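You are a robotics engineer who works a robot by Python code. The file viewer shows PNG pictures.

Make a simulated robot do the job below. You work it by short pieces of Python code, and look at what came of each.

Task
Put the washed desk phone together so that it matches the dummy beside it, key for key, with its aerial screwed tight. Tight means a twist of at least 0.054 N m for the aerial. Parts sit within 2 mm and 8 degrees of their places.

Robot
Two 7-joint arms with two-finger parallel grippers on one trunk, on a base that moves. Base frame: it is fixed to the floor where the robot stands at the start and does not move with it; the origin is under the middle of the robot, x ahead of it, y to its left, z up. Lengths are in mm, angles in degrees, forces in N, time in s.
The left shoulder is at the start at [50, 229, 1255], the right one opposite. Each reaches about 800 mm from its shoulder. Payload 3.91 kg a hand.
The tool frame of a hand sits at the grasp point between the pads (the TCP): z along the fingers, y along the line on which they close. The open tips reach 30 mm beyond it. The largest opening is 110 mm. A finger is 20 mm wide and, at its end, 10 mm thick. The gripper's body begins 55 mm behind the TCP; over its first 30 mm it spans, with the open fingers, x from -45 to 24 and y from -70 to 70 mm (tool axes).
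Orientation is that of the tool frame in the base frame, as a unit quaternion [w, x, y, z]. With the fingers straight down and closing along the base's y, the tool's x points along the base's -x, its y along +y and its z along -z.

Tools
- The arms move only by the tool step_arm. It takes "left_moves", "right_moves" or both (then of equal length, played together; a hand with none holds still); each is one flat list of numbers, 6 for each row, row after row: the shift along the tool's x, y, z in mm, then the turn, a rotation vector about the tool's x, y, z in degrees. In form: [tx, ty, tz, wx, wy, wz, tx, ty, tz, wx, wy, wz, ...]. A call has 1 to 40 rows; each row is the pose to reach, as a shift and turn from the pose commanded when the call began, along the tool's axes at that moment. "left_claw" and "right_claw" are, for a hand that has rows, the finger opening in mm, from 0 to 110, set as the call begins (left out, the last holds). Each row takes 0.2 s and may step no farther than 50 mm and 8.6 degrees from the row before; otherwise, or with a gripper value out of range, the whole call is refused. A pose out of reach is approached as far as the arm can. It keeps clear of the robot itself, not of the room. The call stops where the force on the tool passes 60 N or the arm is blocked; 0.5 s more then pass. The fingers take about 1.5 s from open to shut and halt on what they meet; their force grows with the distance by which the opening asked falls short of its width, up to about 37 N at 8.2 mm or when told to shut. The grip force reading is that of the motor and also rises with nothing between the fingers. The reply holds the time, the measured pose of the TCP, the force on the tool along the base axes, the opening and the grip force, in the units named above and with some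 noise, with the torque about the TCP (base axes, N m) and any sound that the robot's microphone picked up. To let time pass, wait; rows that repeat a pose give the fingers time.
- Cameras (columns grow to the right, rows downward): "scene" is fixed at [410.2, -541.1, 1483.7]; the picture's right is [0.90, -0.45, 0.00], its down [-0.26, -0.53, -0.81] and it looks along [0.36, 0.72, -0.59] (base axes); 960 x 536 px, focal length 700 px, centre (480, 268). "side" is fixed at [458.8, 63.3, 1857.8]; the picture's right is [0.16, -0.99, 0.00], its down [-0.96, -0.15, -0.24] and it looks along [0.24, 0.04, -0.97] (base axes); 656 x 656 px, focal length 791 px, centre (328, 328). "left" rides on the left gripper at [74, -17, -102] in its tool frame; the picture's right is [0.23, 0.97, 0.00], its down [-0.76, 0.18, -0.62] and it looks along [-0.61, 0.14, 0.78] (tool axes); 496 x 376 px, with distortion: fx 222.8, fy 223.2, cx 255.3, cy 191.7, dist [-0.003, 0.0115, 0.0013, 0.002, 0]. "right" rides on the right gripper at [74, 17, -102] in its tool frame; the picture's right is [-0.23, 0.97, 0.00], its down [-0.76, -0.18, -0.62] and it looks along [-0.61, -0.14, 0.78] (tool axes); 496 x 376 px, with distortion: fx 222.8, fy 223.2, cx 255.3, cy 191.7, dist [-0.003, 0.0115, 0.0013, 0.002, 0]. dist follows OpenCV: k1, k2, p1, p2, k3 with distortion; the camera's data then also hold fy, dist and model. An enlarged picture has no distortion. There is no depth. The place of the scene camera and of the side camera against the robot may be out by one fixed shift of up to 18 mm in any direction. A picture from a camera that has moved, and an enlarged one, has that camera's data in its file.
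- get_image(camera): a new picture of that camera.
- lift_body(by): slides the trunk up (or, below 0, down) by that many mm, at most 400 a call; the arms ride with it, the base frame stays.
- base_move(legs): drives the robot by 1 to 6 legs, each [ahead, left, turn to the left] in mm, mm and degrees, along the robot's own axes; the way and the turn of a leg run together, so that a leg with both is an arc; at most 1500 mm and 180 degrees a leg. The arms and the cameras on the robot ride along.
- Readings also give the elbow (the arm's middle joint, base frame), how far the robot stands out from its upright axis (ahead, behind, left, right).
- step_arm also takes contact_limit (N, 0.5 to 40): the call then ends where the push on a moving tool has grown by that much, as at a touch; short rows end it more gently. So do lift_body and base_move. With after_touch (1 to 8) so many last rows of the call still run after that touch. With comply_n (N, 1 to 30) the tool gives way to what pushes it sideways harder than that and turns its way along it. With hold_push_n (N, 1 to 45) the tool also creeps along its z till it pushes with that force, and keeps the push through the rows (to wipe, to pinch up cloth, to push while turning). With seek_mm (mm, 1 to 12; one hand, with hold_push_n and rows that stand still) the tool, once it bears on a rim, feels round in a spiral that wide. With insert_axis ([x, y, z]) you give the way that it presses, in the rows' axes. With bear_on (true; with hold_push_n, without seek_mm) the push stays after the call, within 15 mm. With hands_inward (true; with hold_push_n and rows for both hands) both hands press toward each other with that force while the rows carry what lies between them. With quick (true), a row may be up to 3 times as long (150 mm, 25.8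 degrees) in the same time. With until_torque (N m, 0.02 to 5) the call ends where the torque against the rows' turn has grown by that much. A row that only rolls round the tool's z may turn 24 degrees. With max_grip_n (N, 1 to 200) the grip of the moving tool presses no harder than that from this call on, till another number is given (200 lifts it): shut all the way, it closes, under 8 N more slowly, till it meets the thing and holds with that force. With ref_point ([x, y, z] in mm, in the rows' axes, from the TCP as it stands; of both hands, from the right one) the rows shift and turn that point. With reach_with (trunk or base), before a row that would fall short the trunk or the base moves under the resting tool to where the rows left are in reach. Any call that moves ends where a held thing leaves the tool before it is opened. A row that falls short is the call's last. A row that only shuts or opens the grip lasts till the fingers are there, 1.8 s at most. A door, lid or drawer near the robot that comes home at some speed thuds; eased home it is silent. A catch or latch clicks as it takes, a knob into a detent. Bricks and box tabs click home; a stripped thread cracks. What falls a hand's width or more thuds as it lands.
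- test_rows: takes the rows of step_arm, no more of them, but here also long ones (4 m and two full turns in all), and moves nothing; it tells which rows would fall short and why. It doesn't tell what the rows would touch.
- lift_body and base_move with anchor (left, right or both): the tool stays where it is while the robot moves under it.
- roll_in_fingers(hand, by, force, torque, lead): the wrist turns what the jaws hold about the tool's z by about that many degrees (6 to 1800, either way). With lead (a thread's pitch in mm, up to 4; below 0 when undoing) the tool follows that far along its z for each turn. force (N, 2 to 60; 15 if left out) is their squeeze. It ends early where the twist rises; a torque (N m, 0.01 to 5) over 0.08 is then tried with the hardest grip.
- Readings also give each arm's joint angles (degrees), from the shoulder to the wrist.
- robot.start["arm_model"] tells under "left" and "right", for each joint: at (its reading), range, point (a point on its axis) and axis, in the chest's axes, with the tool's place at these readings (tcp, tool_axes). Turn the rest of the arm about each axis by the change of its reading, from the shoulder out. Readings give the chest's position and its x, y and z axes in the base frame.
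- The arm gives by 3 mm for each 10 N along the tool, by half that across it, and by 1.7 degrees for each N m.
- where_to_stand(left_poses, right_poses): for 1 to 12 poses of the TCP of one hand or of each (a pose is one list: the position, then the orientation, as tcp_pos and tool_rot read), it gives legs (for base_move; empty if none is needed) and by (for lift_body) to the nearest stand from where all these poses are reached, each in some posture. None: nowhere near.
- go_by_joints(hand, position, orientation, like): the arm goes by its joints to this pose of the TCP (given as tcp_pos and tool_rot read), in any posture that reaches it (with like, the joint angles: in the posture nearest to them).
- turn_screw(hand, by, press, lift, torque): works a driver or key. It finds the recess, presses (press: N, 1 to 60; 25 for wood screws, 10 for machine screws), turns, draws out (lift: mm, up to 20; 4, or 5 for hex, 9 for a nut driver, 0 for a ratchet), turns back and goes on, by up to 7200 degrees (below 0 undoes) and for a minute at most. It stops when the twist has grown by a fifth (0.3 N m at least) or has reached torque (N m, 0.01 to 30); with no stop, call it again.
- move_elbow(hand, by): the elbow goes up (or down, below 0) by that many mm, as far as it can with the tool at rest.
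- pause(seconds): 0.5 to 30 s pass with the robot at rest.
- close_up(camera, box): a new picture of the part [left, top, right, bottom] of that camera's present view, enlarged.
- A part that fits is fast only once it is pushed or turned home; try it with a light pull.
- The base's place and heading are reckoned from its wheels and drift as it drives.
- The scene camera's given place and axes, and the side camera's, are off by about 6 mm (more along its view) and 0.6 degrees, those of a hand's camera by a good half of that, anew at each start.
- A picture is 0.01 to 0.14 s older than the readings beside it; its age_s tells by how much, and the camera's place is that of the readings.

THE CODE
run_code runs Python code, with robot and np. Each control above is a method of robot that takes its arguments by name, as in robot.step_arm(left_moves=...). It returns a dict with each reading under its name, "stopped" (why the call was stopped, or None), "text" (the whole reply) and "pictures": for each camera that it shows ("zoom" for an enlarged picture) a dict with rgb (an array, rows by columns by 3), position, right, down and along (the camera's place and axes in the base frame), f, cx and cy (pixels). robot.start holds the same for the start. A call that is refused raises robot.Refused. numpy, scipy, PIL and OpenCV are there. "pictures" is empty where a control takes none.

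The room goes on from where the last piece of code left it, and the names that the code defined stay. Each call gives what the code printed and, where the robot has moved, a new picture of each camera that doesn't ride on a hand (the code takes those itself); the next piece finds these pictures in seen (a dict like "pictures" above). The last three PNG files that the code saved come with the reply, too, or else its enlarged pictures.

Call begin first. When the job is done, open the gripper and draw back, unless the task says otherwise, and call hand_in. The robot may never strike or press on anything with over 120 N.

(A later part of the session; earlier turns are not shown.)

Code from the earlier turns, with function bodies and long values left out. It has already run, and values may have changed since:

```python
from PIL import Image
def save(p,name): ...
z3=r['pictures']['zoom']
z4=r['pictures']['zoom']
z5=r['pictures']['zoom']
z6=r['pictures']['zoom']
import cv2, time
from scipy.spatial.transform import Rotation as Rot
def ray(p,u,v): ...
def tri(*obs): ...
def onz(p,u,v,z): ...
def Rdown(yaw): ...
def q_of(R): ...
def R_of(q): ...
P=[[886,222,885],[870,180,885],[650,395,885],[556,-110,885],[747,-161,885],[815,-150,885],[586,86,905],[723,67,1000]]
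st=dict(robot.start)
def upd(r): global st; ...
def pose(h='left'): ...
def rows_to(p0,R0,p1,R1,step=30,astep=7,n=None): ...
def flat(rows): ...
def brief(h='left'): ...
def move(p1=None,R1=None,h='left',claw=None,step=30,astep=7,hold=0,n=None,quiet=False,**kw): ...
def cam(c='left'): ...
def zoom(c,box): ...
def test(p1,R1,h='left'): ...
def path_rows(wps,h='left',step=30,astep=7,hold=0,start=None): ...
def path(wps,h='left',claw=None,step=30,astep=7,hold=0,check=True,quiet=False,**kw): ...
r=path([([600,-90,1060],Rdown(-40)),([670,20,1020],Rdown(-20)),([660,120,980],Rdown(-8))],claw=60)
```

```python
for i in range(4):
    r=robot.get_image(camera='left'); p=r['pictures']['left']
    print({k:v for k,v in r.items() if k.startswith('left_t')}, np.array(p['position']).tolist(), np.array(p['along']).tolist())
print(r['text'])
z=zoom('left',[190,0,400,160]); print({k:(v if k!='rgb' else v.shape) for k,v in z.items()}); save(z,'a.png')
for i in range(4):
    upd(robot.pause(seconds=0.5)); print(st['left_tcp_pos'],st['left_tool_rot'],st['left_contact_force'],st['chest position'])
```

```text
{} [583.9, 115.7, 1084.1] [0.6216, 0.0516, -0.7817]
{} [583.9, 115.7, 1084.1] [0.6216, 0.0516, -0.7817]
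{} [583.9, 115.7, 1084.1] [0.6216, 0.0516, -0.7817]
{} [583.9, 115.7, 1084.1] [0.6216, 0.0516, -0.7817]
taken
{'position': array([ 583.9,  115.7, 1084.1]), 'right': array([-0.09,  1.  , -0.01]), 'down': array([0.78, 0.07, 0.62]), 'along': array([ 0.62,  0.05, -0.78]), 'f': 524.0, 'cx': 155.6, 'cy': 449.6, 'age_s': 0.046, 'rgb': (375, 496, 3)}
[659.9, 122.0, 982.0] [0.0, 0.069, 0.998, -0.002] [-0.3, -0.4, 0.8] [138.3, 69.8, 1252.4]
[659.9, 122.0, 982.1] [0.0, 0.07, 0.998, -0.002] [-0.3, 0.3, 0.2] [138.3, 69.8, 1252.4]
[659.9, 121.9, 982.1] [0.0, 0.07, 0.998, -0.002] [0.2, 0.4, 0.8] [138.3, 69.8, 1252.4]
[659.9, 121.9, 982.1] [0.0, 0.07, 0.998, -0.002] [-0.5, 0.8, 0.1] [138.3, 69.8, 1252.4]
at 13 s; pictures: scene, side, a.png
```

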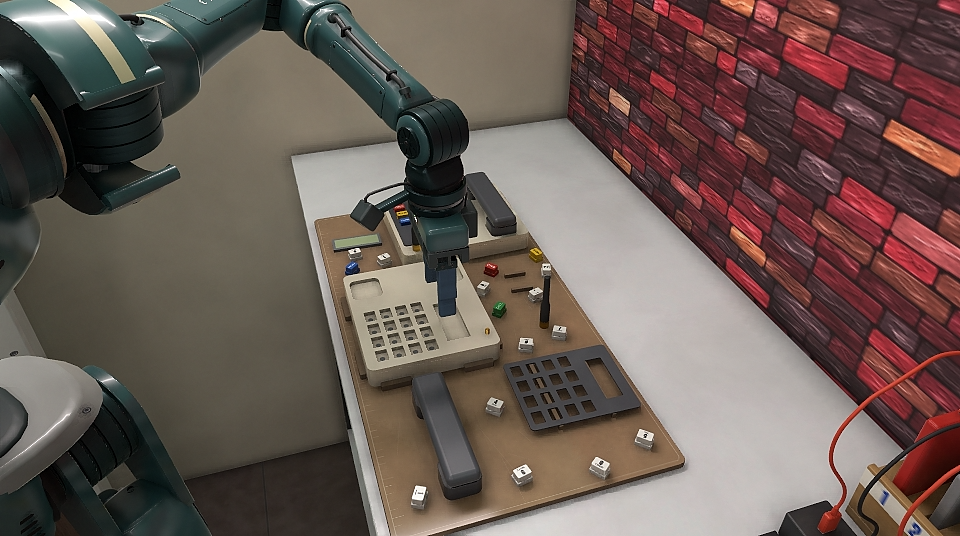

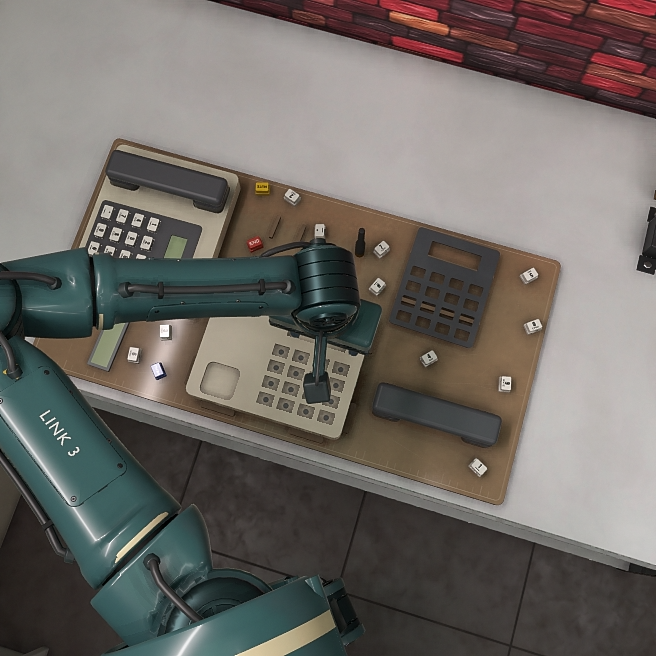

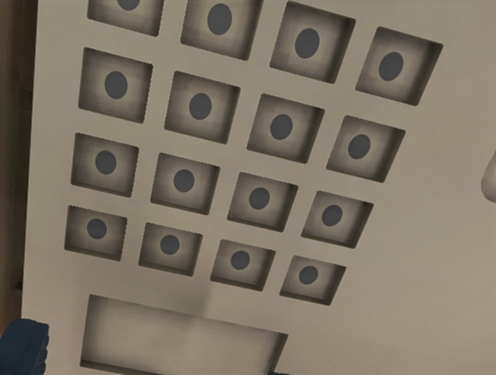

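```python
CAL=np.zeros(6)
def camRT(p,cal=None):
    Rc=np.array([p['right'],p['down'],p['along']],float).T
    U,_,Vt=np.linalg.svd(Rc); Rc=U@Vt
    o=np.array(p['position'],float)
    if p.get('hand'):
        c=CAL if cal is None else cal
        o=o+Rc@c[:3]; Rc=Rc@Rot.from_rotvec(c[3:],degrees=True).as_matrix()
    return Rc,o
def proj(p,X,cal=None):
    Rc,o=camRT(p,cal); Y=(np.atleast_2d(X)-o)@Rc
    x=Y[:,0]/Y[:,2]; y=Y[:,1]/Y[:,2]
    return np.c_[p['cx']+p['f']*x,p['cy']+p.get('fy',p['f'])*y]
def ray(p,u,v):
    Rc,o=camRT(p)
    d=Rc@np.array([(u-p['cx'])/p['f'],(v-p['cy'])/p.get('fy',p['f']),1.])
    return o,d/np.linalg.norm(d)
def hcam():
    p=dict(cam('left')); p['hand']=True; return p
def hzoom(box):
    p=dict(zoom('left',box)); p['hand']=True; return p
def look(X,margin=10,minw=83,full=None):
    f=full or hcam(); uv=proj(f,X); lo=uv.min(0)-margin; hi=uv.max(0)+margin
    c=(lo+hi)/2; w=max(hi[0]-lo[0],(hi[1]-lo[1])*496/376,minw); w=min(w,496); h=w*376/496
    l=np.clip(c[0]-w/2,0,496-w); t=np.clip(c[1]-h/2,0,376-h)
    return hzoom([l,t,l+w,t+h])
def settle(t=0.5): return upd(robot.pause(seconds=t))
def grid(g):
    x0,y0,z0,a,pr,pc=g[:6]; a=np.radians(a); up=np.array([np.cos(a),np.sin(a),0]); rt=np.array([np.sin(a),-np.cos(a),0])
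    return np.array([np.array([x0,y0,z0])+up*pr*(1.5-i)+rt*pc*(j-1.5) for i in range(4) for j in range(4)])
def blobs(p,thr=0.72):
    g=cv2.GaussianBlur(p['rgb'][:,:,0].astype(np.float32),(0,0),1)
    bg=cv2.morphologyEx(g,cv2.MORPH_CLOSE,cv2.getStructuringElement(cv2.MORPH_ELLIPSE,(51,51)))
    m=(g/(bg+1)<thr).astype(np.uint8); m=cv2.morphologyEx(m,cv2.MORPH_OPEN,cv2.getStructuringElement(cv2.MORPH_ELLIPSE,(7,7)))
    out=[]
    for c in cv2.findContours(m,cv2.RETR_EXTERNAL,cv2.CHAIN_APPROX_NONE)[0]:
        if len(c)<25: continue
        (x,y),(a,b),t=cv2.fitEllipse(c); A=cv2.contourArea(c)
        if abs(A/(np.pi*a*b/4)-1)<0.04 and max(a,b)/min(a,b)<1.8 and 10<x<p['rgb'].shape[1]-10 and 10<y<p['rgb'].shape[0]-10: out.append((x,y,a,b))
    return np.array(out)
G=[623.2,120.9,875.6,-7.9,21.3,26.3]
z['hand']=True
b=blobs(z); print(np.array([onz(z,u,v,875.6) for u,v,_,_ in b]))
print(grid(G))
```

```text
[[654.36 182.19 875.6 ]
 [651.04 153.82 875.6 ]
 [647.77 125.53 875.6 ]
 [644.33  97.24 875.6 ]
 [631.51 184.84 875.6 ]
 [628.2  156.5  875.6 ]
 [624.86 128.26 875.6 ]
 [621.57  99.92 875.6 ]
 [608.69 187.52 875.6 ]
 [605.35 159.2  875.6 ]
 [602.05 130.89 875.6 ]
 [598.75 102.6  875.6 ]
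 [585.82 190.21 875.6 ]
 [582.51 161.93 875.6 ]
 [579.21 133.64 875.6 ]]
[[660.27 155.58 875.6 ]
 [656.65 129.53 875.6 ]
 [653.04 103.48 875.6 ]
 [649.42  77.43 875.6 ]
 [639.17 158.51 875.6 ]
 [635.56 132.46 875.6 ]
 [631.94 106.41 875.6 ]
 [628.33  80.36 875.6 ]
 [618.07 161.44 875.6 ]
 [614.46 135.39 875.6 ]
 [610.84 109.34 875.6 ]
 [607.23  83.29 875.6 ]
 [596.98 164.37 875.6 ]
 [593.36 138.32 875.6 ]
 [589.75 112.27 875.6 ]
 [586.13  86.22 875.6 ]]
at 13 s; pictures: none, as the robot has not moved
```

```python
G=[613,141,891,-6.7,21.2,26.3]
views=[]
def addview():
    settle(0.5); z=look(grid(G),margin=18); views.append(z); return z
c=np.array([613,141.])
for yaw,hz,off in [(-8,990,45),(-8,955,35),(-50,960,35),(-98,965,25),(-140,975,0),(-98,1000,35),(-40,990,40),(30,975,40),(75,965,35)]:
    d=np.array([np.cos(np.radians(yaw)),np.sin(np.radians(yaw))])
    try:
        path([(list(c+d*off)+[hz],Rdown(yaw))],claw=110)
        z=addview(); print(len(blobs(z)),st['left_joint angles'])
    except RuntimeError as e: print(yaw,e)
def montage(ims,cols=3,name='a.png'):
    H=max(i.shape[0] for i in ims);W=max(i.shape[1] for i in ims);rows=-(-len(ims)//cols)
    M=np.zeros((H*rows,W*cols,3),np.uint8)
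    for k,i in enumerate(ims): M[(k//cols)*H:(k//cols)*H+i.shape[0],(k%cols)*W:(k%cols)*W+i.shape[1]]=i
    Image.fromarray(M).save(name)
montage([v['rgb'] for v in views])
```

```text
t=13.5 left p=[658.1 135.  989.6] yaw=-7.9 z=[0.004, 0.002, -1.0] F=[-0.1, 0.2, -0.8] w=106.8 gf=2.0 stop=None
15 [78.6, 117.4, -98.4, 127.6, 82.5, -72.1, 62.4]
t=14.8 left p=[647.6 135.1 955.2] yaw=-7.8 z=[-0.004, 0.002, -1.0] F=[-0.7, -0.1, 0.1] w=109.5 gf=0.1 stop=None
15 [81.6, 115.1, -110.1, 126.5, 75.8, -66.0, 65.2]
t=17.0 left p=[635.6 114.3 959.7] yaw=-50.3 z=[0.004, 0.0, -1.0] F=[0.9, 0.6, -0.6] w=109.5 gf=0.0 stop=None
14 [76.4, 112.1, -105.0, 129.7, 75.3, -65.7, 29.5]
t=19.4 left p=[608.7 114.  964.7] yaw=-98.5 z=[0.001, -0.002, -1.0] F=[1.0, -0.7, 0.6] w=109.5 gf=0.0 stop=None
13 [76.5, 113.0, -107.1, 134.4, 72.1, -65.5, -14.6]
t=21.5 left p=[613.7 142.3 975. ] yaw=-140.0 z=[0.001, -0.004, -1.0] F=[-1.0, -0.9, 0.1] w=109.5 gf=0.1 stop=None
12 [70.3, 119.6, -101.7, 135.2, 75.7, -62.9, -62.6]
t=23.5 left p=[608.2 106.9 997.2] yaw=-98.1 z=[0.003, -0.0, -1.0] F=[0.0, -0.5, -0.4] w=109.5 gf=0.1 stop=None
13 [76.5, 114.6, -99.0, 137.3, 77.6, -71.5, -14.7]
t=26.2 left p=[642.7 115.2 991.1] yaw=-39.4 z=[0.003, 0.001, -1.0] F=[0.0, 0.1, -0.2] w=109.5 gf=0.0 stop=None
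15 [79.6, 114.4, -101.2, 130.1, 79.6, -71.5, 36.7]
t=29.1 left p=[648.  161.1 975.9] yaw=30.0 z=[-0.01, -0.003, -1.0] F=[-0.8, -0.4, 0.4] w=109.5 gf=0.1 stop=None
11 [83.8, 121.5, -109.2, 127.2, 77.8, -68.7, 96.5]
t=31.3 left p=[621.8 173.3 965.5] yaw=75.0 z=[-0.002, -0.001, -1.0] F=[0.4, 0.4, 0.0] w=109.5 gf=0.0 stop=None
16 [85.3, 126.4, -113.7, 131.9, 73.2, -68.0, 142.3]
at 32 s; pictures: scene, side, a.png
```

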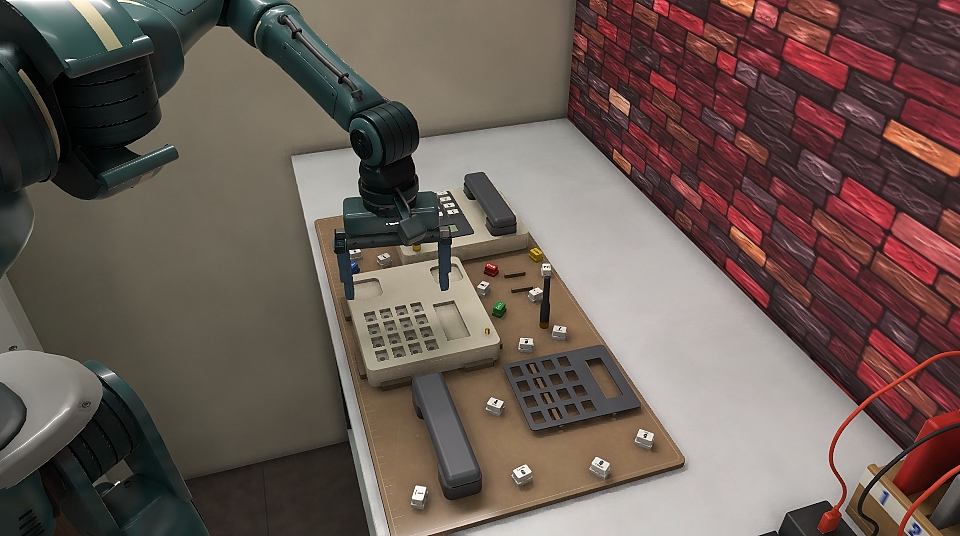

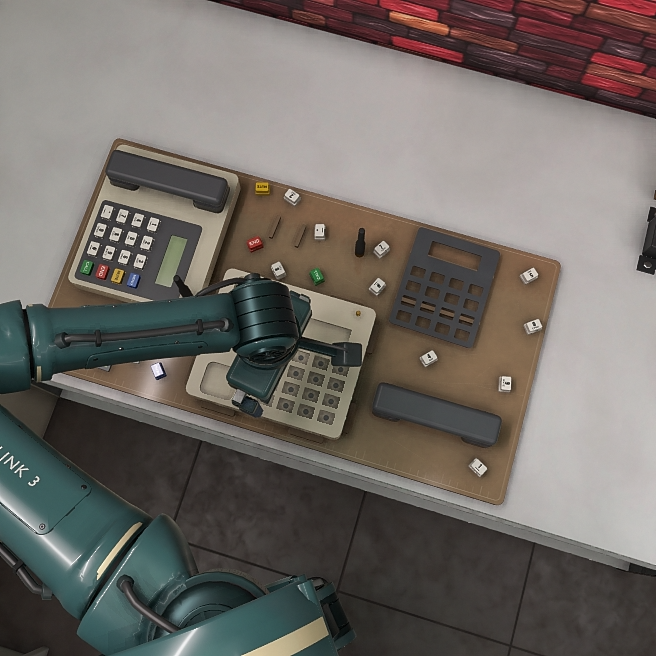

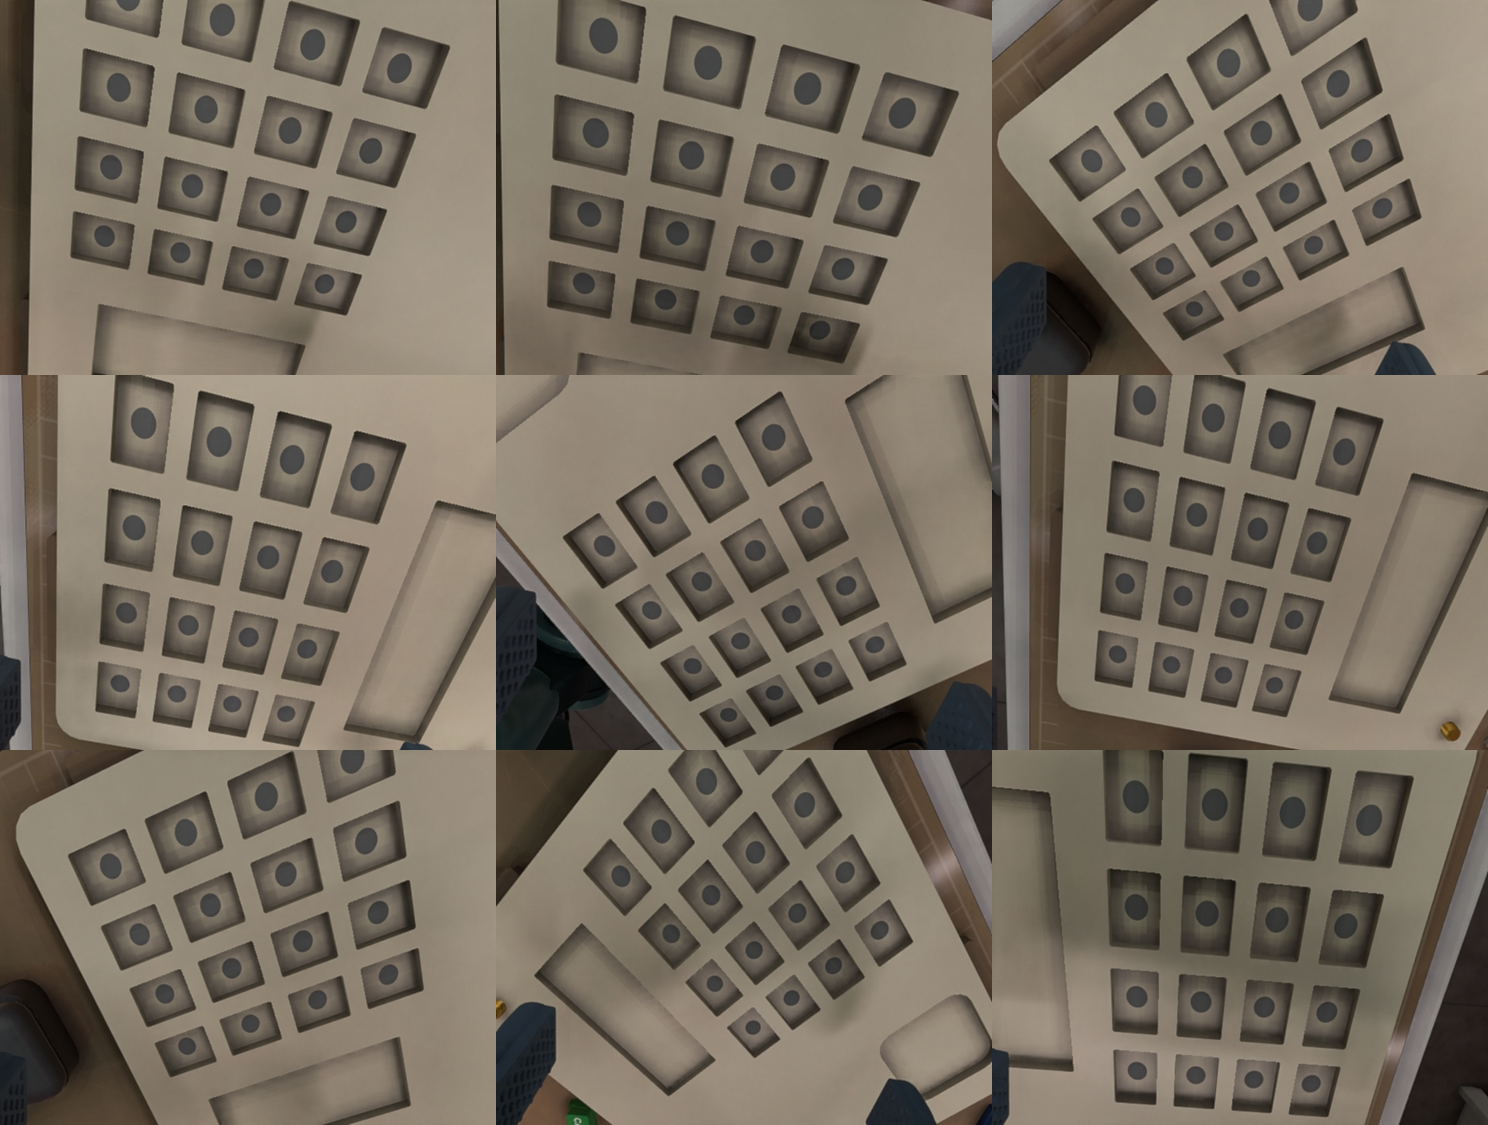

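```python
for yaw,hz,off,tl in [(-8,985,30,(0,-18)),(-8,985,30,(18,0)),(-8,990,30,(-15,0)),(-98,985,20,(0,-20))]:
    d=np.array([np.cos(np.radians(yaw)),np.sin(np.radians(yaw))])
    try:
        path([(list(c+d*off)+[hz],Rdown(yaw)*Rot.from_euler('xy',tl,degrees=True))])
        z=addview(); print(len(blobs(z)),st['left_joint angles'])
    except RuntimeError as e: print(yaw,e)
path([([640,120,985],Rdown(-50))])
from scipy.optimize import least_squares
def assoc():
    obs=[]
    for v in views:
        b=blobs(v); g=grid(G); 
        pts=np.array([onz(v,u,w,G[2]) for u,w,_,_ in b])
        D=np.linalg.norm(pts[:,None]-g[None],axis=2); k=D.argmin(1); ok=D.min(1)<9
        obs.append((v,k[ok],b[ok,:2]))
    return obs
for it in range(2):
    obs=assoc()
    def res(x):
        g=grid(x[6:]); return np.concatenate([(proj(v,g[k],x[:6])-uv).ravel() for v,k,uv in obs])
    s=least_squares(res,np.r_[CAL,G],loss='soft_l1'); CAL=s.x[:6]; G=s.x[6:]
    print(CAL,G,np.sqrt(np.mean(s.fun**2)))
for v,k,uv in obs:
    e=np.array([onz(v,*p,G[2]) for p in uv])-grid(G)[k]; print(len(k),e.mean(0),e.std(0))
```

```text
t=34.9 left p=[643.3 137.7 985.3] yaw=-7.9 z=[0.31, -0.041, -0.95] F=[0.4, 0.0, 0.1] w=109.5 gf=0.1 stop=None
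12 [74.5, 121.3, -108.5, 140.0, 49.5, -60.2, 83.3]
t=36.5 left p=[641.7 137.1 983.7] yaw=-7.9 z=[-0.037, -0.305, -0.952] F=[-0.5, 0.4, 0.7] w=109.5 gf=0.1 stop=None
13 [74.4, 126.0, -105.1, 126.6, 94.3, -48.5, 45.1]
t=38.4 left p=[644.2 137.7 989.9] yaw=-8.1 z=[0.034, 0.256, -0.966] F=[0.3, 0.3, 0.4] w=109.5 gf=0.1 stop=None
16 [63.9, 107.8, -90.2, 129.4, 75.9, -80.2, 76.1]
t=42.2 left p=[610.8 120.4 985.1] yaw=-98.1 z=[-0.049, -0.337, -0.94] F=[-0.1, 0.7, 0.4] w=109.5 gf=0.1 stop=None
10 [62.0, 125.0, -101.0, 132.7, 93.2, -37.8, -39.6]
t=44.7 left p=[638.4 120.7 985.2] yaw=-50.1 z=[0.001, 0.002, -1.0] F=[-0.2, -0.7, -1.5] w=109.5 gf=0.0 stop=None
[-1.3  -1.57 -1.38 -0.07  0.21  0.47] [609.81 140.93 891.63  -6.98  21.27  26.32] 2.5295843520239876
[-1.5  -1.65 -1.42 -0.1   0.28  0.46] [609.81 140.92 891.58  -6.92  21.27  26.32] 2.9433681739016997
15 [-0.13  0.64  0.  ] [0.06 0.06 0.  ]
15 [-0.06 -1.06  0.  ] [0.11 0.19 0.  ]
14 [0.45 0.37 0.  ] [0.15 0.1  0.  ]
13 [0.22 0.22 0.  ] [0.05 0.07 0.  ]
12 [ 0.06 -0.66  0.  ] [0.12 0.11 0.  ]
12 [-0.3   0.12  0.  ] [0.1  0.14 0.  ]
15 [2.69 0.55 0.  ] [0.08 0.08 0.  ]
11 [1.12 0.92 0.  ] [0.11 0.04 0.  ]
16 [-0.07  0.39  0.  ] [0.05 0.09 0.  ]
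12 [0.07 0.01 0.  ] [0.08 0.08 0.  ]
13 [-0.2  -1.53  0.  ] [0.08 0.07 0.  ]
16 [-0.83 -0.77  0.  ] [1.48 1.22 0.  ]
9 [-0.2   0.21  0.  ] [0.05 0.11 0.  ]
at 45 s; pictures: scene, side, 101_zoom.png, 106_zoom.png, 111_zoom.png
```

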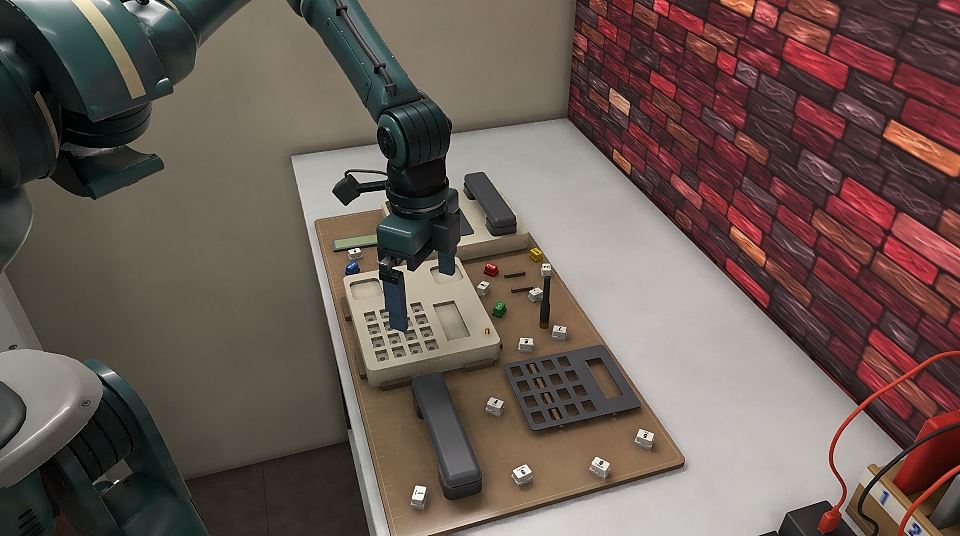

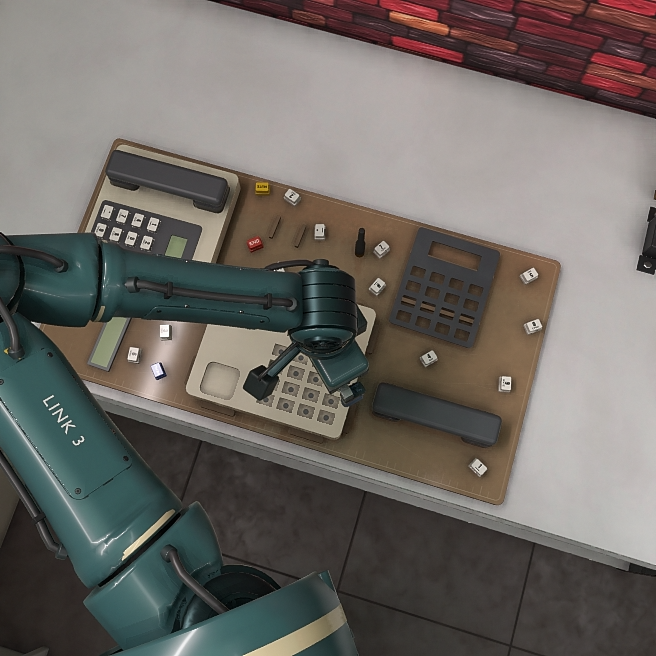

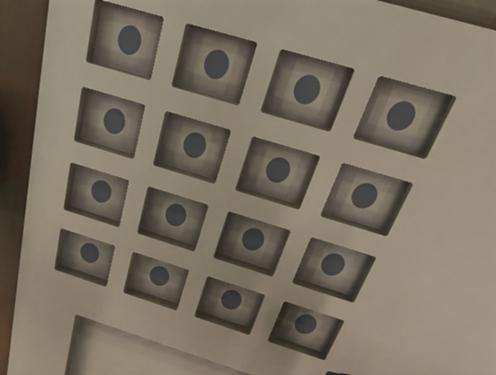

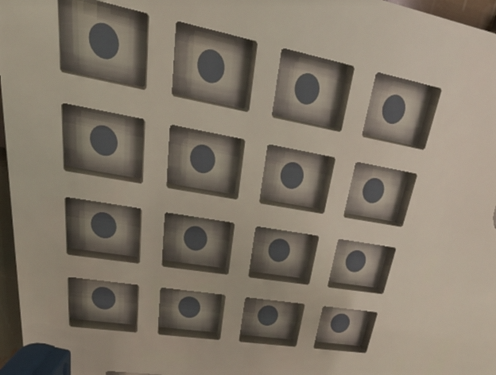

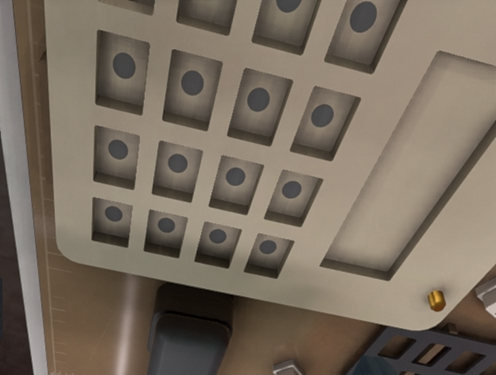

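```python
from scipy.ndimage import map_coordinates, gaussian_filter
PR,PC=21.27,26.32
def pk(i,j): return np.array([PR*(1.5-i),PC*(1.5-j),0.])   # phone frame: X toward display, Y left, z=0 domes
DOM=np.array([pk(i,j) for i in range(4) for j in range(4)])
def T6(x,X): return Rot.from_rotvec(x[3:6],degrees=True).apply(X)+x[:3]
def pnp(v,k,uv):
    x0=np.array([G[0],G[1],G[2],0,0,G[3]])
    s=least_squares(lambda x:(proj(v,T6(x,DOM[k]))-uv).ravel(),x0,loss='cauchy',f_scale=0.5); return s.x,np.median(np.abs(s.fun))
VP=[]
for v,k,uv in obs:
    x,e=pnp(v,k,uv); VP.append(x); print(x,round(e,2))
def rect_edges(cx,cy,z,a,b,trim=1.5,n=6,sides=(0,1,2,3)):
    # sample points and outward normals of a level rectangle (half sizes a along X, b along Y)
    P=[];N=[]
    for s in sides:
        nx,ny=[(1,0),(0,1),(-1,0),(0,-1)][s]
        L=(b if nx else a)-trim
        for t in np.linspace(-L,L,n):
            P.append([cx+nx*a+(0 if nx else t),cy+ny*b+(t if nx else 0),z]);N.append([nx,ny,0])
    return np.array(P,float),np.array(N,float)
def find_edges(p,P,N,rng,pol,img=None,T=None):
    # pol=+1: brighter outward ; -1: darker outward ; 0 any
    if T is None: T=np.cross(N,[0,0,1.])
    uv=proj(p,P); t=proj(p,P+0.3*T)-uv; t/=np.linalg.norm(t,axis=1)[:,None]; n=np.c_[-t[:,1],t[:,0]]
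    o=proj(p,P+0.3*N)-uv; sg=np.sign((o*n).sum(1)); sg[sg==0]=1; n*=sg[:,None]
    if img is None: img=p['rgb'].astype(np.float32)
    ss=np.arange(-rng,rng+.01,0.5); prof=0
    for dt in (-2,-1,0,1,2):
        Q=uv[:,None]+ss[None,:,None]*n[:,None]+dt*t[:,None]
        prof=prof+np.stack([map_coordinates(img[:,:,c],[Q[...,1],Q[...,0]],order=1,mode='nearest') for c in range(3)],-1)/5
    from scipy.ndimage import gaussian_filter1d
    d=gaussian_filter1d(prof,1.6,axis=1,order=1)*2
    pol=np.broadcast_to(pol,(len(P),))
    sc=np.where(pol[:,None]==0,np.linalg.norm(d,axis=2)/1.73,d.mean(2)*pol[:,None])
    k=sc[:,1:-1].argmax(1)+1; i=np.arange(len(P)); a,b,c=sc[i,k-1],sc[i,k],sc[i,k+1]
    den=a-2*b+c; off=ss[k]+0.5*np.clip(np.where(den<-1e-6,0.5*(a-c)/np.minimum(den,-1e-6),0),-1,1)
    E=uv+off[:,None]*n; H,W=img.shape[:2]
    ok=(b>1.5)&(b>=a)&(b>=c)&(E[:,0]>3)&(E[:,0]<W-4)&(E[:,1]>3)&(E[:,1]<H-4)
    return E,n,ok,b
def fit_edges(pics,model,x0,rngs=(8,5,3),prior=None):
    # model(x,i)->P,N,pol (world)
    x=np.array(x0,float)
    for rng in rngs:
        D=[]
        for i,p in enumerate(pics):
            P,N,pol=model(x,i); D.append(find_edges(p,P,N,rng,pol))
        def res(y):
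            r=[((proj(p,model(y,i)[0])-D[i][0])*D[i][1]).sum(1)[D[i][2]] for i,p in enumerate(pics)]
            if prior is not None: r.append(prior(y))
            return np.concatenate(r)
        s=least_squares(res,x,loss='cauchy',f_scale=0.7); x=s.x
    return x,float(np.median(np.abs(s.fun))),len(s.fun),float(np.mean(np.abs(s.fun)<1))
def pockets(h,a,b,which=range(16),dx=0,dy=0):
    L=[rect_edges(DOM[k,0]+dx,DOM[k,1]+dy,h,a,b,n=4) for k in which]
    return np.vstack([l[0] for l in L]),np.vstack([l[1] for l in L])
def m(x,i):
    P,N=pockets(*x[:3],dx=x[3],dy=x[4]); return T6(VP[i],P),Rot.from_rotvec(VP[i][3:],degrees=True).apply(N),1
out=fit_edges(views,m,[5,7.7,9.8,0,0],rngs=(10,6,3)); print(out)
def draw(p,Ps,col=(255,0,0),s=2):
    im=cv2.resize(p['rgb'],None,fx=s,fy=s,interpolation=cv2.INTER_CUBIC).copy()
    for u,v in proj(p,Ps):
        if abs(u)<5000 and abs(v)<5000: cv2.circle(im,(int(round((u+.5)*s-.5)),int(round((v+.5)*s-.5))),1,col,-1)
    return im
Image.fromarray(draw(views[12],m(out[0],12)[0])).save('a.png')
```

```text
[609.7  141.51 891.54   0.66   0.38  -6.86] 0.07
[609.57 139.75 892.39   0.63   0.07  -6.74] 0.08
[610.19 141.3  891.96   0.46  -0.07  -6.86] 0.11
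[610.   141.19 891.79   0.03  -0.43  -6.89] 0.06
[609.77 140.2  891.35  -0.76  -0.31  -6.89] 0.04
[609.54 140.87 890.72   0.07  -0.42  -6.93] 0.06
[612.5  141.43 891.69   0.56   0.29  -6.81] 0.08
[611.   141.88 891.13   0.52   0.29  -6.91] 0.06
[609.77 141.32 891.47   0.26   0.7   -6.9 ] 0.06
[610.   140.87 891.35   0.57  -0.02  -6.77] 0.09
[609.64 139.33 891.49   0.56   0.28  -6.82] 0.07
[609.46 140.48 891.19   0.66   0.18  -6.85] 0.07
[609.58 141.25 891.78  -0.32  -0.32  -6.84] 0.06
(array([ 6.16,  7.5 , 10.01,  0.03,  0.02]), 0.09089006954166096, 3175, 1.0)
at 45 s; pictures: a.png
```

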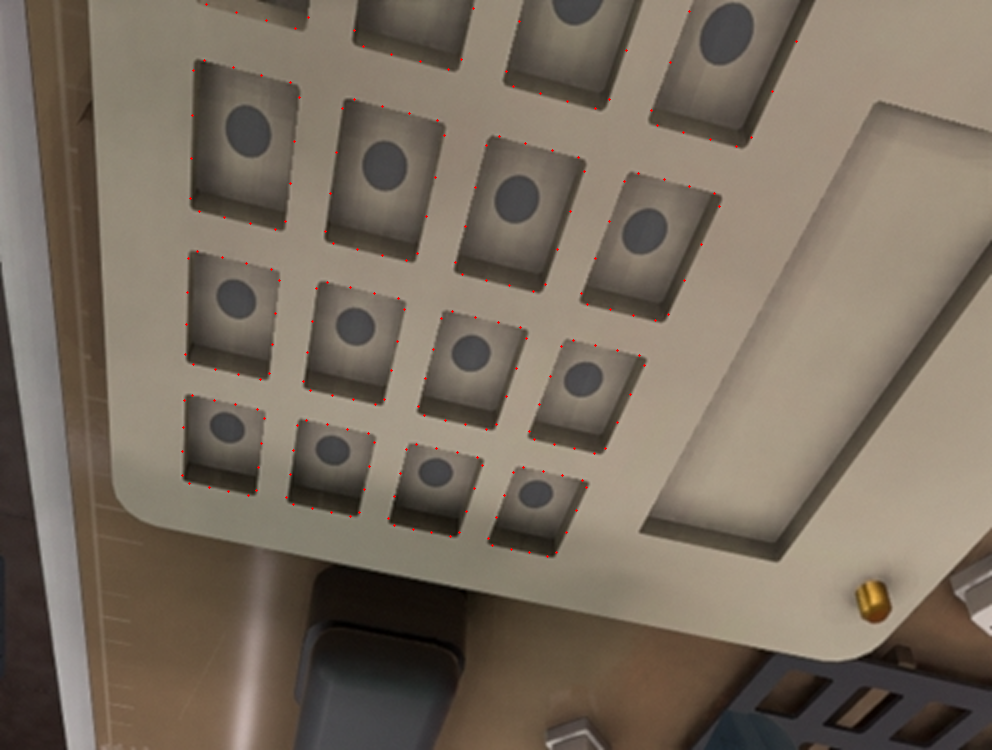

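```python
PH=np.array([609.8,140.9,891.6,0,0,-6.85]); HP=6.16
def m(x,i):
    P,N=rect_edges(x[0],x[1],HP,x[2],x[3],n=10); return T6(VP[i],P),Rot.from_rotvec(VP[i][3:],degrees=True).apply(N),1
print('display pocket',fit_edges(views,m,[68.9,0,15.5,38.5],rngs=(10,6,3)))
def f2h(X):
    X=np.atleast_2d(X); return (Rot.from_euler('z',1.05,degrees=True).apply(X-[623.2,120.9,875.6])+PH[:3]).squeeze()
KI={'MUTE':(z3,146,126,0,1),'2':(z3,250,156,-.55,.83),'*':(z3,345,276,-1,0),'END':(z3,119,317,-.35,-.93),'8':(z3,200,408,-.88,.47),'CALL':(z3,334,430,-.92,.39),
'7':(z3,560,337,-.65,-.75),'#':(z3,545,465,.75,.66),'5':(z4,553,222,.5,.87),'0':(z4,567,398,-.3,-.95),'4':(z4,205,507,-.5,-.87),'9':(z4,470,597,1,.05),'1':(z5,411,471,.68,-.73),
'3':(z6,476,256,1,.03),'6':(z6,319,371,.98,.2),'MENU':(z6,439,453,-.92,.38)}
KEYS={}
for k,(p,u,v,du,dv) in KI.items():
    a=f2h(onz(p,u,v,863)); b=f2h(onz(p,u+10*du,v+10*dv,863)); KEYS[k]=np.r_[a,np.degrees(np.arctan2(b[1]-a[1],b[0]-a[0]))]; print(k,KEYS[k])
LAY=[['1','2','3','MENU'],['4','5','6','MUTE'],['7','8','9','END'],['*','0','#','CALL']]
SLOT={LAY[i][j]:(i,j) for i in range(4) for j in range(4)}
print('aerial',f2h([817.07,78.23,931.03]),'dummy aerial',f2h([712.06,284.87,964.3]))
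def ud(a): return np.array([np.cos(np.radians(a)),np.sin(np.radians(a)),0])
def box3(c,r=14,h=14): return np.array([[c[0]+a,c[1]+b,c[2]+z] for a in(-r,r) for b in (-r,r) for z in (-h,0)])
kv=[]
k=KEYS['4']
for yaw,off,hz in [(-20,0,960),(-70,0,960),(-70,40,960),(-120,0,960)]:
    path([(k[:3]*[1,1,0]+ud(yaw)*off+[0,0,hz],Rdown(yaw))],claw=50); settle()
    kv.append(look(box3(k),margin=0,minw=60))
montage([cv2.resize(v['rgb'],None,fx=1.5,fy=1.5,interpolation=cv2.INTER_CUBIC) for v in kv],2)
```

```text
display pocket (array([69.  ,  0.04, 15.55, 38.8 ]), 0.1515160169456092, 324, 0.9938271604938271)
MUTE [ 869.    246.38  879.   -168.72]
2 [863.74 203.78 879.   158.94]
* [821.09 158.22 879.   100.13]
END [789.2  241.08 879.    30.83]
8 [758.49 203.27 879.   129.63]
CALL [758.83 151.21 879.   124.12]
7 [811.08  72.24 879.    48.9 ]
# [ 759.22   69.64  879.   -122.86]
5 [ 808.65 -125.77  879.   -143.92]
0 [ 740.58 -138.94  879.     23.8 ]
4 [675.25 -11.11 879.    38.14]
9 [ 658.88 -112.33  879.    -82.78]
1 [548.52 -92.07 879.   -34.56]
3 [649.05 331.84 879.   -81.64]
6 [612.58 364.44 879.   -91.51]
MENU [597.23 329.5  879.   123.38]
aerial [804.42 101.79 947.03] dummy aerial [695.64 306.47 980.3 ]
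t=46.3 left p=[674.1 -10.1 960.7] yaw=-19.8 z=[0.0, 0.0, -1.0] F=[-0.6, -0.8, 0.0] w=50.4 gf=0.0 stop=None
t=48.8 left p=[676.3 -11.3 959.9] yaw=-70.4 z=[-0.003, -0.0, -1.0] F=[0.3, 0.3, -0.5] w=50.4 gf=0.1 stop=None
t=50.1 left p=[688.8 -49.4 962.6] yaw=-69.6 z=[-0.003, -0.0, -1.0] F=[0.5, 0.0, -0.5] w=50.4 gf=0.1 stop=None
t=52.6 left p=[673.7 -10.6 957.3] yaw=-120.1 z=[0.004, 0.0, -1.0] F=[-0.9, -0.3, 0.3] w=50.4 gf=0.0 stop=None
at 53 s; pictures: scene, side, a.png
```

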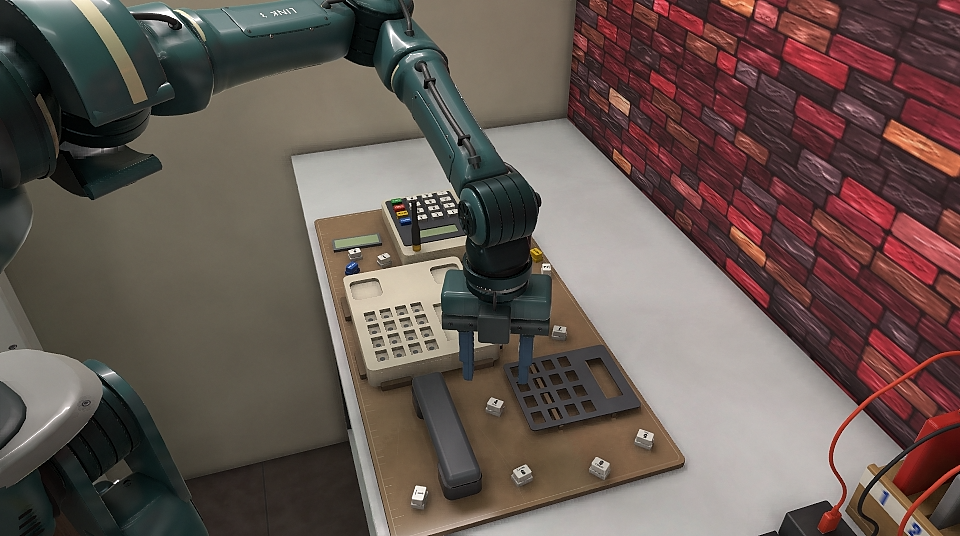

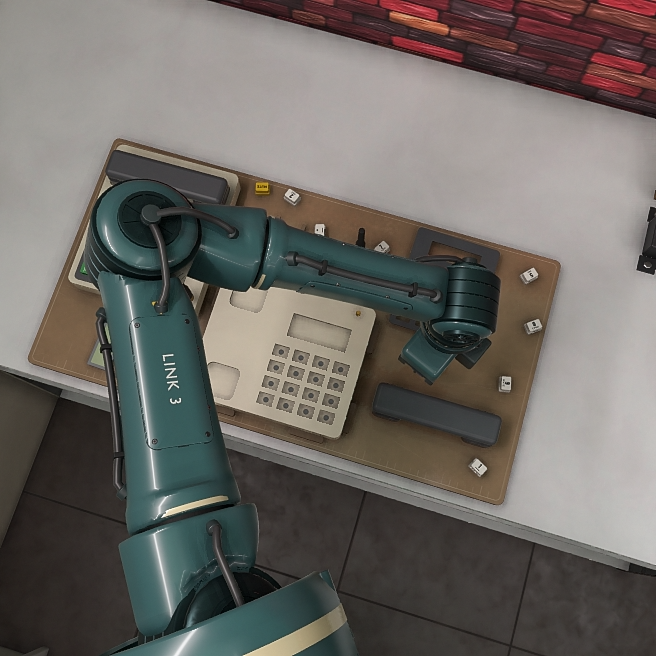

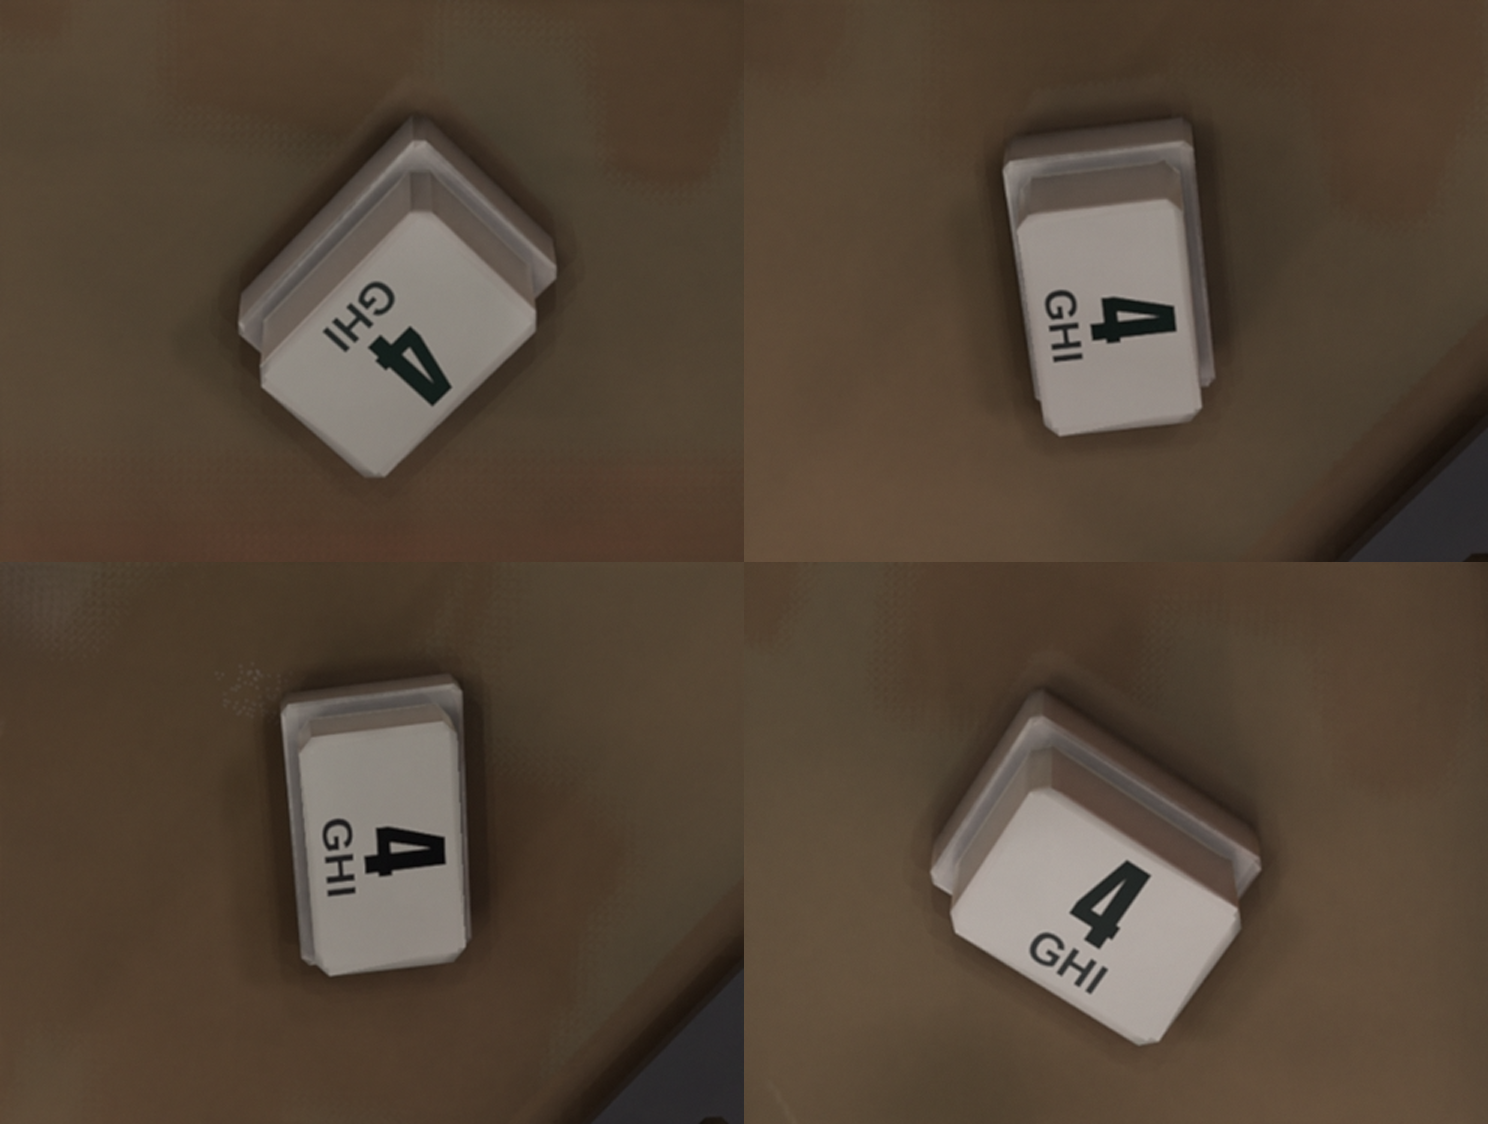

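```python
print(tri((kv[0],440/1.5,396/1.5),(kv[1],(1175-744)/1.5,315/1.5),(kv[2],445/1.5,(852-562)/1.5),(kv[3],(1138-744)/1.5,(866-562)/1.5)))
def bright_guess(p,z):
    g=cv2.GaussianBlur(p['rgb'][:,:,2].astype(np.float32),(0,0),1.5); m_=(g>0.8*np.percentile(g,99)).astype(np.uint8)
    cs=cv2.findContours(m_,cv2.RETR_EXTERNAL,cv2.CHAIN_APPROX_NONE)[0]; c_=max(cs,key=cv2.contourArea)[:,0]
    W=np.array([onz(p,u,v,z)[:2] for u,v in c_],np.float32); return cv2.minAreaRect(W)
for v in kv: print(bright_guess(v,879))
```

```text
(array([677.51,  -6.36, 885.46]), [0.84, 1.09, 0.89, 0.62])
((676.6513671875, -9.943822860717773), (12.08647632598877, 17.07642364501953), 39.267391204833984)
((674.4190673828125, -10.450399398803711), (11.9504976272583, 17.063682556152344), 40.13240051269531)
((675.2374877929688, -9.153653144836426), (12.063720703125, 17.081506729125977), 40.32849884033203)
((672.6704711914062, -12.360136032104492), (11.898930549621582, 17.17662811279297), 40.22459411621094)
at 53 s; pictures: none, as the robot has not moved
```

```python
# nominal mount from readings
ms=[]
for i in range(3):
    settle(); p=cam(); Rc,o=camRT(p); tp,tR=pose(); ms.append((tR.inv().apply(o-tp),tR.inv()*Rot.from_matrix(Rc)))
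MT=np.mean([m_[0] for m_ in ms],0); MR=Rot.concatenate([m_[1] for m_ in ms]).mean(); print(MT,MR.as_matrix().T.round(4).tolist())
def tool_of(p):
    q=dict(p); q['hand']=False; Rc,o=camRT(q); R=Rot.from_matrix(Rc)*MR.inv(); return o-R.apply(MT),R
CPs=[]
for v,x in zip(views,VP):
    Rc,o=camRT(v); Rp=Rot.from_rotvec(x[3:],degrees=True); CPs.append((Rp.inv().apply(o-x[:3]),Rp.inv()*Rot.from_matrix(Rc)))
def res(x,show=False):
    out=[]; Rp=Rot.from_rotvec([x[9],x[10],0],degrees=True)*Rot.from_euler('z',x[11],degrees=True)
    for v,(o,R) in zip(views,CPs):
        Rw=Rp*R; ow=Rp.apply(o)+x[6:9]
        Rn=Rw*Rot.from_rotvec(x[3:6],degrees=True).inv(); on=ow-Rn.apply(x[:3])
        Rt=Rn*MR.inv(); pt=on-Rt.apply(MT); pm,Rm=tool_of(v)
        e=(pt+Rt.apply([0,0,-190]))-(pm+Rm.apply([0,0,-190])); w=(Rt*Rm.inv()).as_rotvec(degrees=True)
        if show: print(e,w,pt-pm)
        out+=list(e/0.6)+list(w/0.2)
    return np.r_[out,x[:3]/3,x[3:6]/0.4,x[9:11]/0.3]
s=least_squares(res,np.r_[CAL,PH[:3],0,0,PH[5]]); print(s.x); res(s.x,True)
print(np.sqrt(np.diag(np.linalg.inv(s.jac.T@s.jac))))
CAL1=s.x[:6].copy()
```

```text
[  71.29  -17.33 -102.4 ] [[0.2264, 0.974, -0.0009], [-0.7631, 0.1768, -0.6216], [-0.6053, 0.1414, 0.7833]]
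[  0.35  -2.48  -0.01   0.04  -0.09   0.01 609.99 140.88 889.68   0.02   0.22  -6.76]
[-0.44 -0.11  0.11] [-0.08 -0.2  -0.01] [ 0.22 -0.38  0.11]
[ 1.12  0.91 -0.97] [-0.03  0.11 -0.14] [ 0.76  0.81 -0.97]
[-0.79 -0.47 -0.43] [-0.06 -0.13 -0.02] [-0.36 -0.67 -0.42]
[ 0.12 -0.16 -0.3 ] [-0.08  0.07  0.01] [-0.11 -0.43 -0.3 ]
[ 0.48 -1.    0.15] [0.34 0.11 0.01] [0.11 0.11 0.15]
[1.   0.36 0.81] [-0.12  0.07  0.05] [ 0.77 -0.04  0.81]
[-4.33 -0.06  0.04] [-0.11 -0.41 -0.07] [-2.97 -0.43  0.05]
[ 0.46 -0.81  0.2 ] [-0.01  0.25  0.03] [-0.39 -0.84  0.21]
[ 0.9   0.36 -0.06] [-0.12  0.11  0.02] [ 0.56 -0.04 -0.06]
[ 0.58 -0.22  0.22] [0.04 0.19 0.08] [-0.01 -0.    0.02]
[0.11 2.02 0.29] [ 0.02 -0.14 -0.04] [0.52 2.1  0.25]
[0.79 0.41 0.05] [-0.07  0.02 -0.03] [ 0.74  0.18 -0.01]
[ 0.   -1.24 -0.12] [ 0.27 -0.07  0.17] [ 0.39 -0.44 -0.43]
[0.3  0.66 0.76 0.07 0.14 0.15 0.37 0.37 0.98 0.06 0.07 0.19]
at 55 s; pictures: scene, side
```

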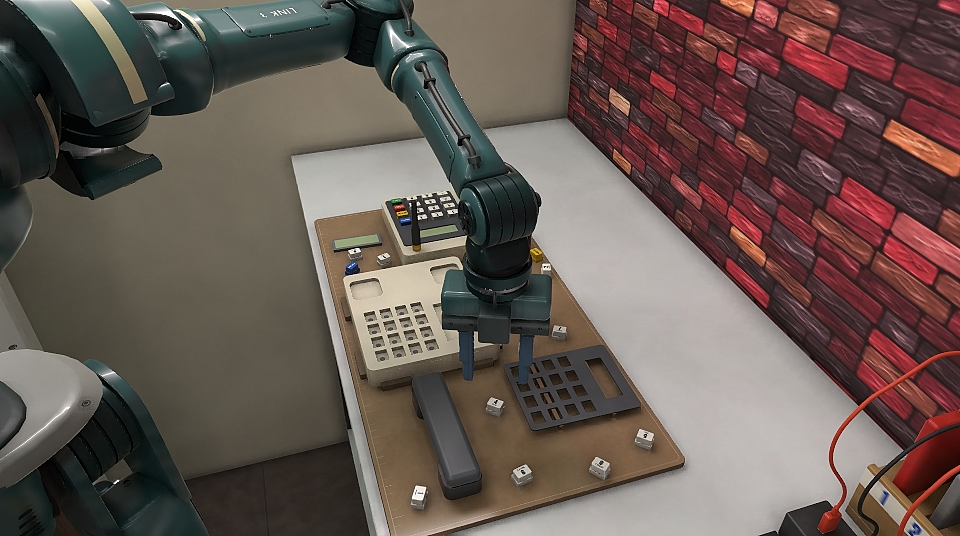

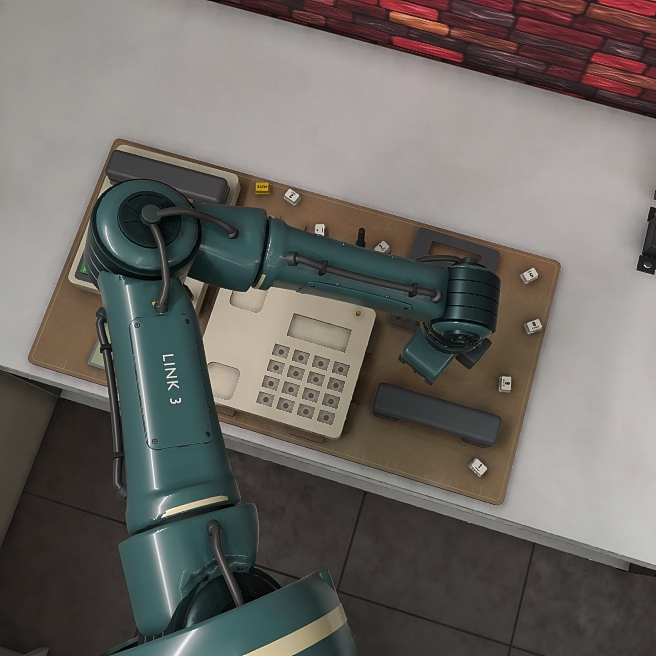

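```python
rd=[[658.1,135,989.6],[647.6,135.1,955.2],[635.6,114.3,959.7],[608.7,114,964.7],[613.7,142.3,975],[608.2,106.9,997.2],[642.7,115.2,991.1],[648,161.1,975.9],[621.8,173.3,965.5],[643.3,137.7,985.3],[641.7,137.1,983.7],[644.2,137.7,989.9],[610.8,120.4,985.1],[674.1,-10.1,960.7],[676.3,-11.3,959.9],[688.8,-49.4,962.6],[673.7,-10.6,957.3]]
for v,r0 in zip(views+kv,rd):
    o=np.array(v['position']); _,R=tool_of(v); print(R.inv().apply(o-r0), o-R.apply([74,-17,-102])-r0)
print(ms[0][0],ms[1][0],ms[2][0],brief())
r=robot.get_image(camera='left'); print(r.keys(), r['pictures']['left']['position'], kv[-1]['position'])
```

```text
[  74.17  -18.5  -102.6 ] [-0.37 -1.46  0.6 ]
[  75.09  -17.97 -102.35] [-1.21 -0.81  0.35]
[  74.89  -17.5  -101.64] [-0.96  0.36 -0.37]
[  73.89  -16.9  -101.78] [ 0.09 -0.12 -0.22]
[  72.75  -18.2  -101.58] [-1.73  0.11 -0.41]
[  72.49  -18.83 -102.7 ] [-2.03 -1.23  0.7 ]
[  72.78  -16.21 -103.08] [ 1.44 -0.16  1.09]
[  73.43  -17.42 -101.49] [ 0.7  -0.08 -0.51]
[  73.63  -15.62 -102.09] [-1.23  0.72  0.1 ]
[  75.44  -17.78 -101.89] [-1.43 -0.59 -0.56]
[  74.27  -19.3  -101.79] [-0.58 -2.2   0.51]
[  75.02  -18.63 -103.67] [-1.29 -1.84  1.2 ]
[  73.31  -19.37 -102.76] [-2.4  -0.05  0.96]
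[  71.95  -18.57 -102.12] [ 1.4  -2.17  0.12]
[  72.44  -17.99 -101.9 ] [-0.4 -1.8 -0.1]
[  73.85  -17.95 -100.34] [-0.84 -0.47 -1.66]
[  71.62  -17.21 -102.6 ] [-1.38 -1.96  0.6 ]
[  71.31  -17.27 -102.4 ] [  71.31  -17.27 -102.4 ] [  71.26  -17.46 -102.4 ] t=54.6 left p=[674.  -10.4 957.5] yaw=-120.0 z=[0.002, -0.003, -1.0] F=[-0.4, -0.3, -0.3] w=50.4 gf=0.0 stop=None
dict_keys(['stopped', 'text', 'taken', 'pictures']) [ 694.3   60.4 1059.7] [ 694.3   60.4 1059.7]
at 55 s; pictures: none, as the robot has not moved
```

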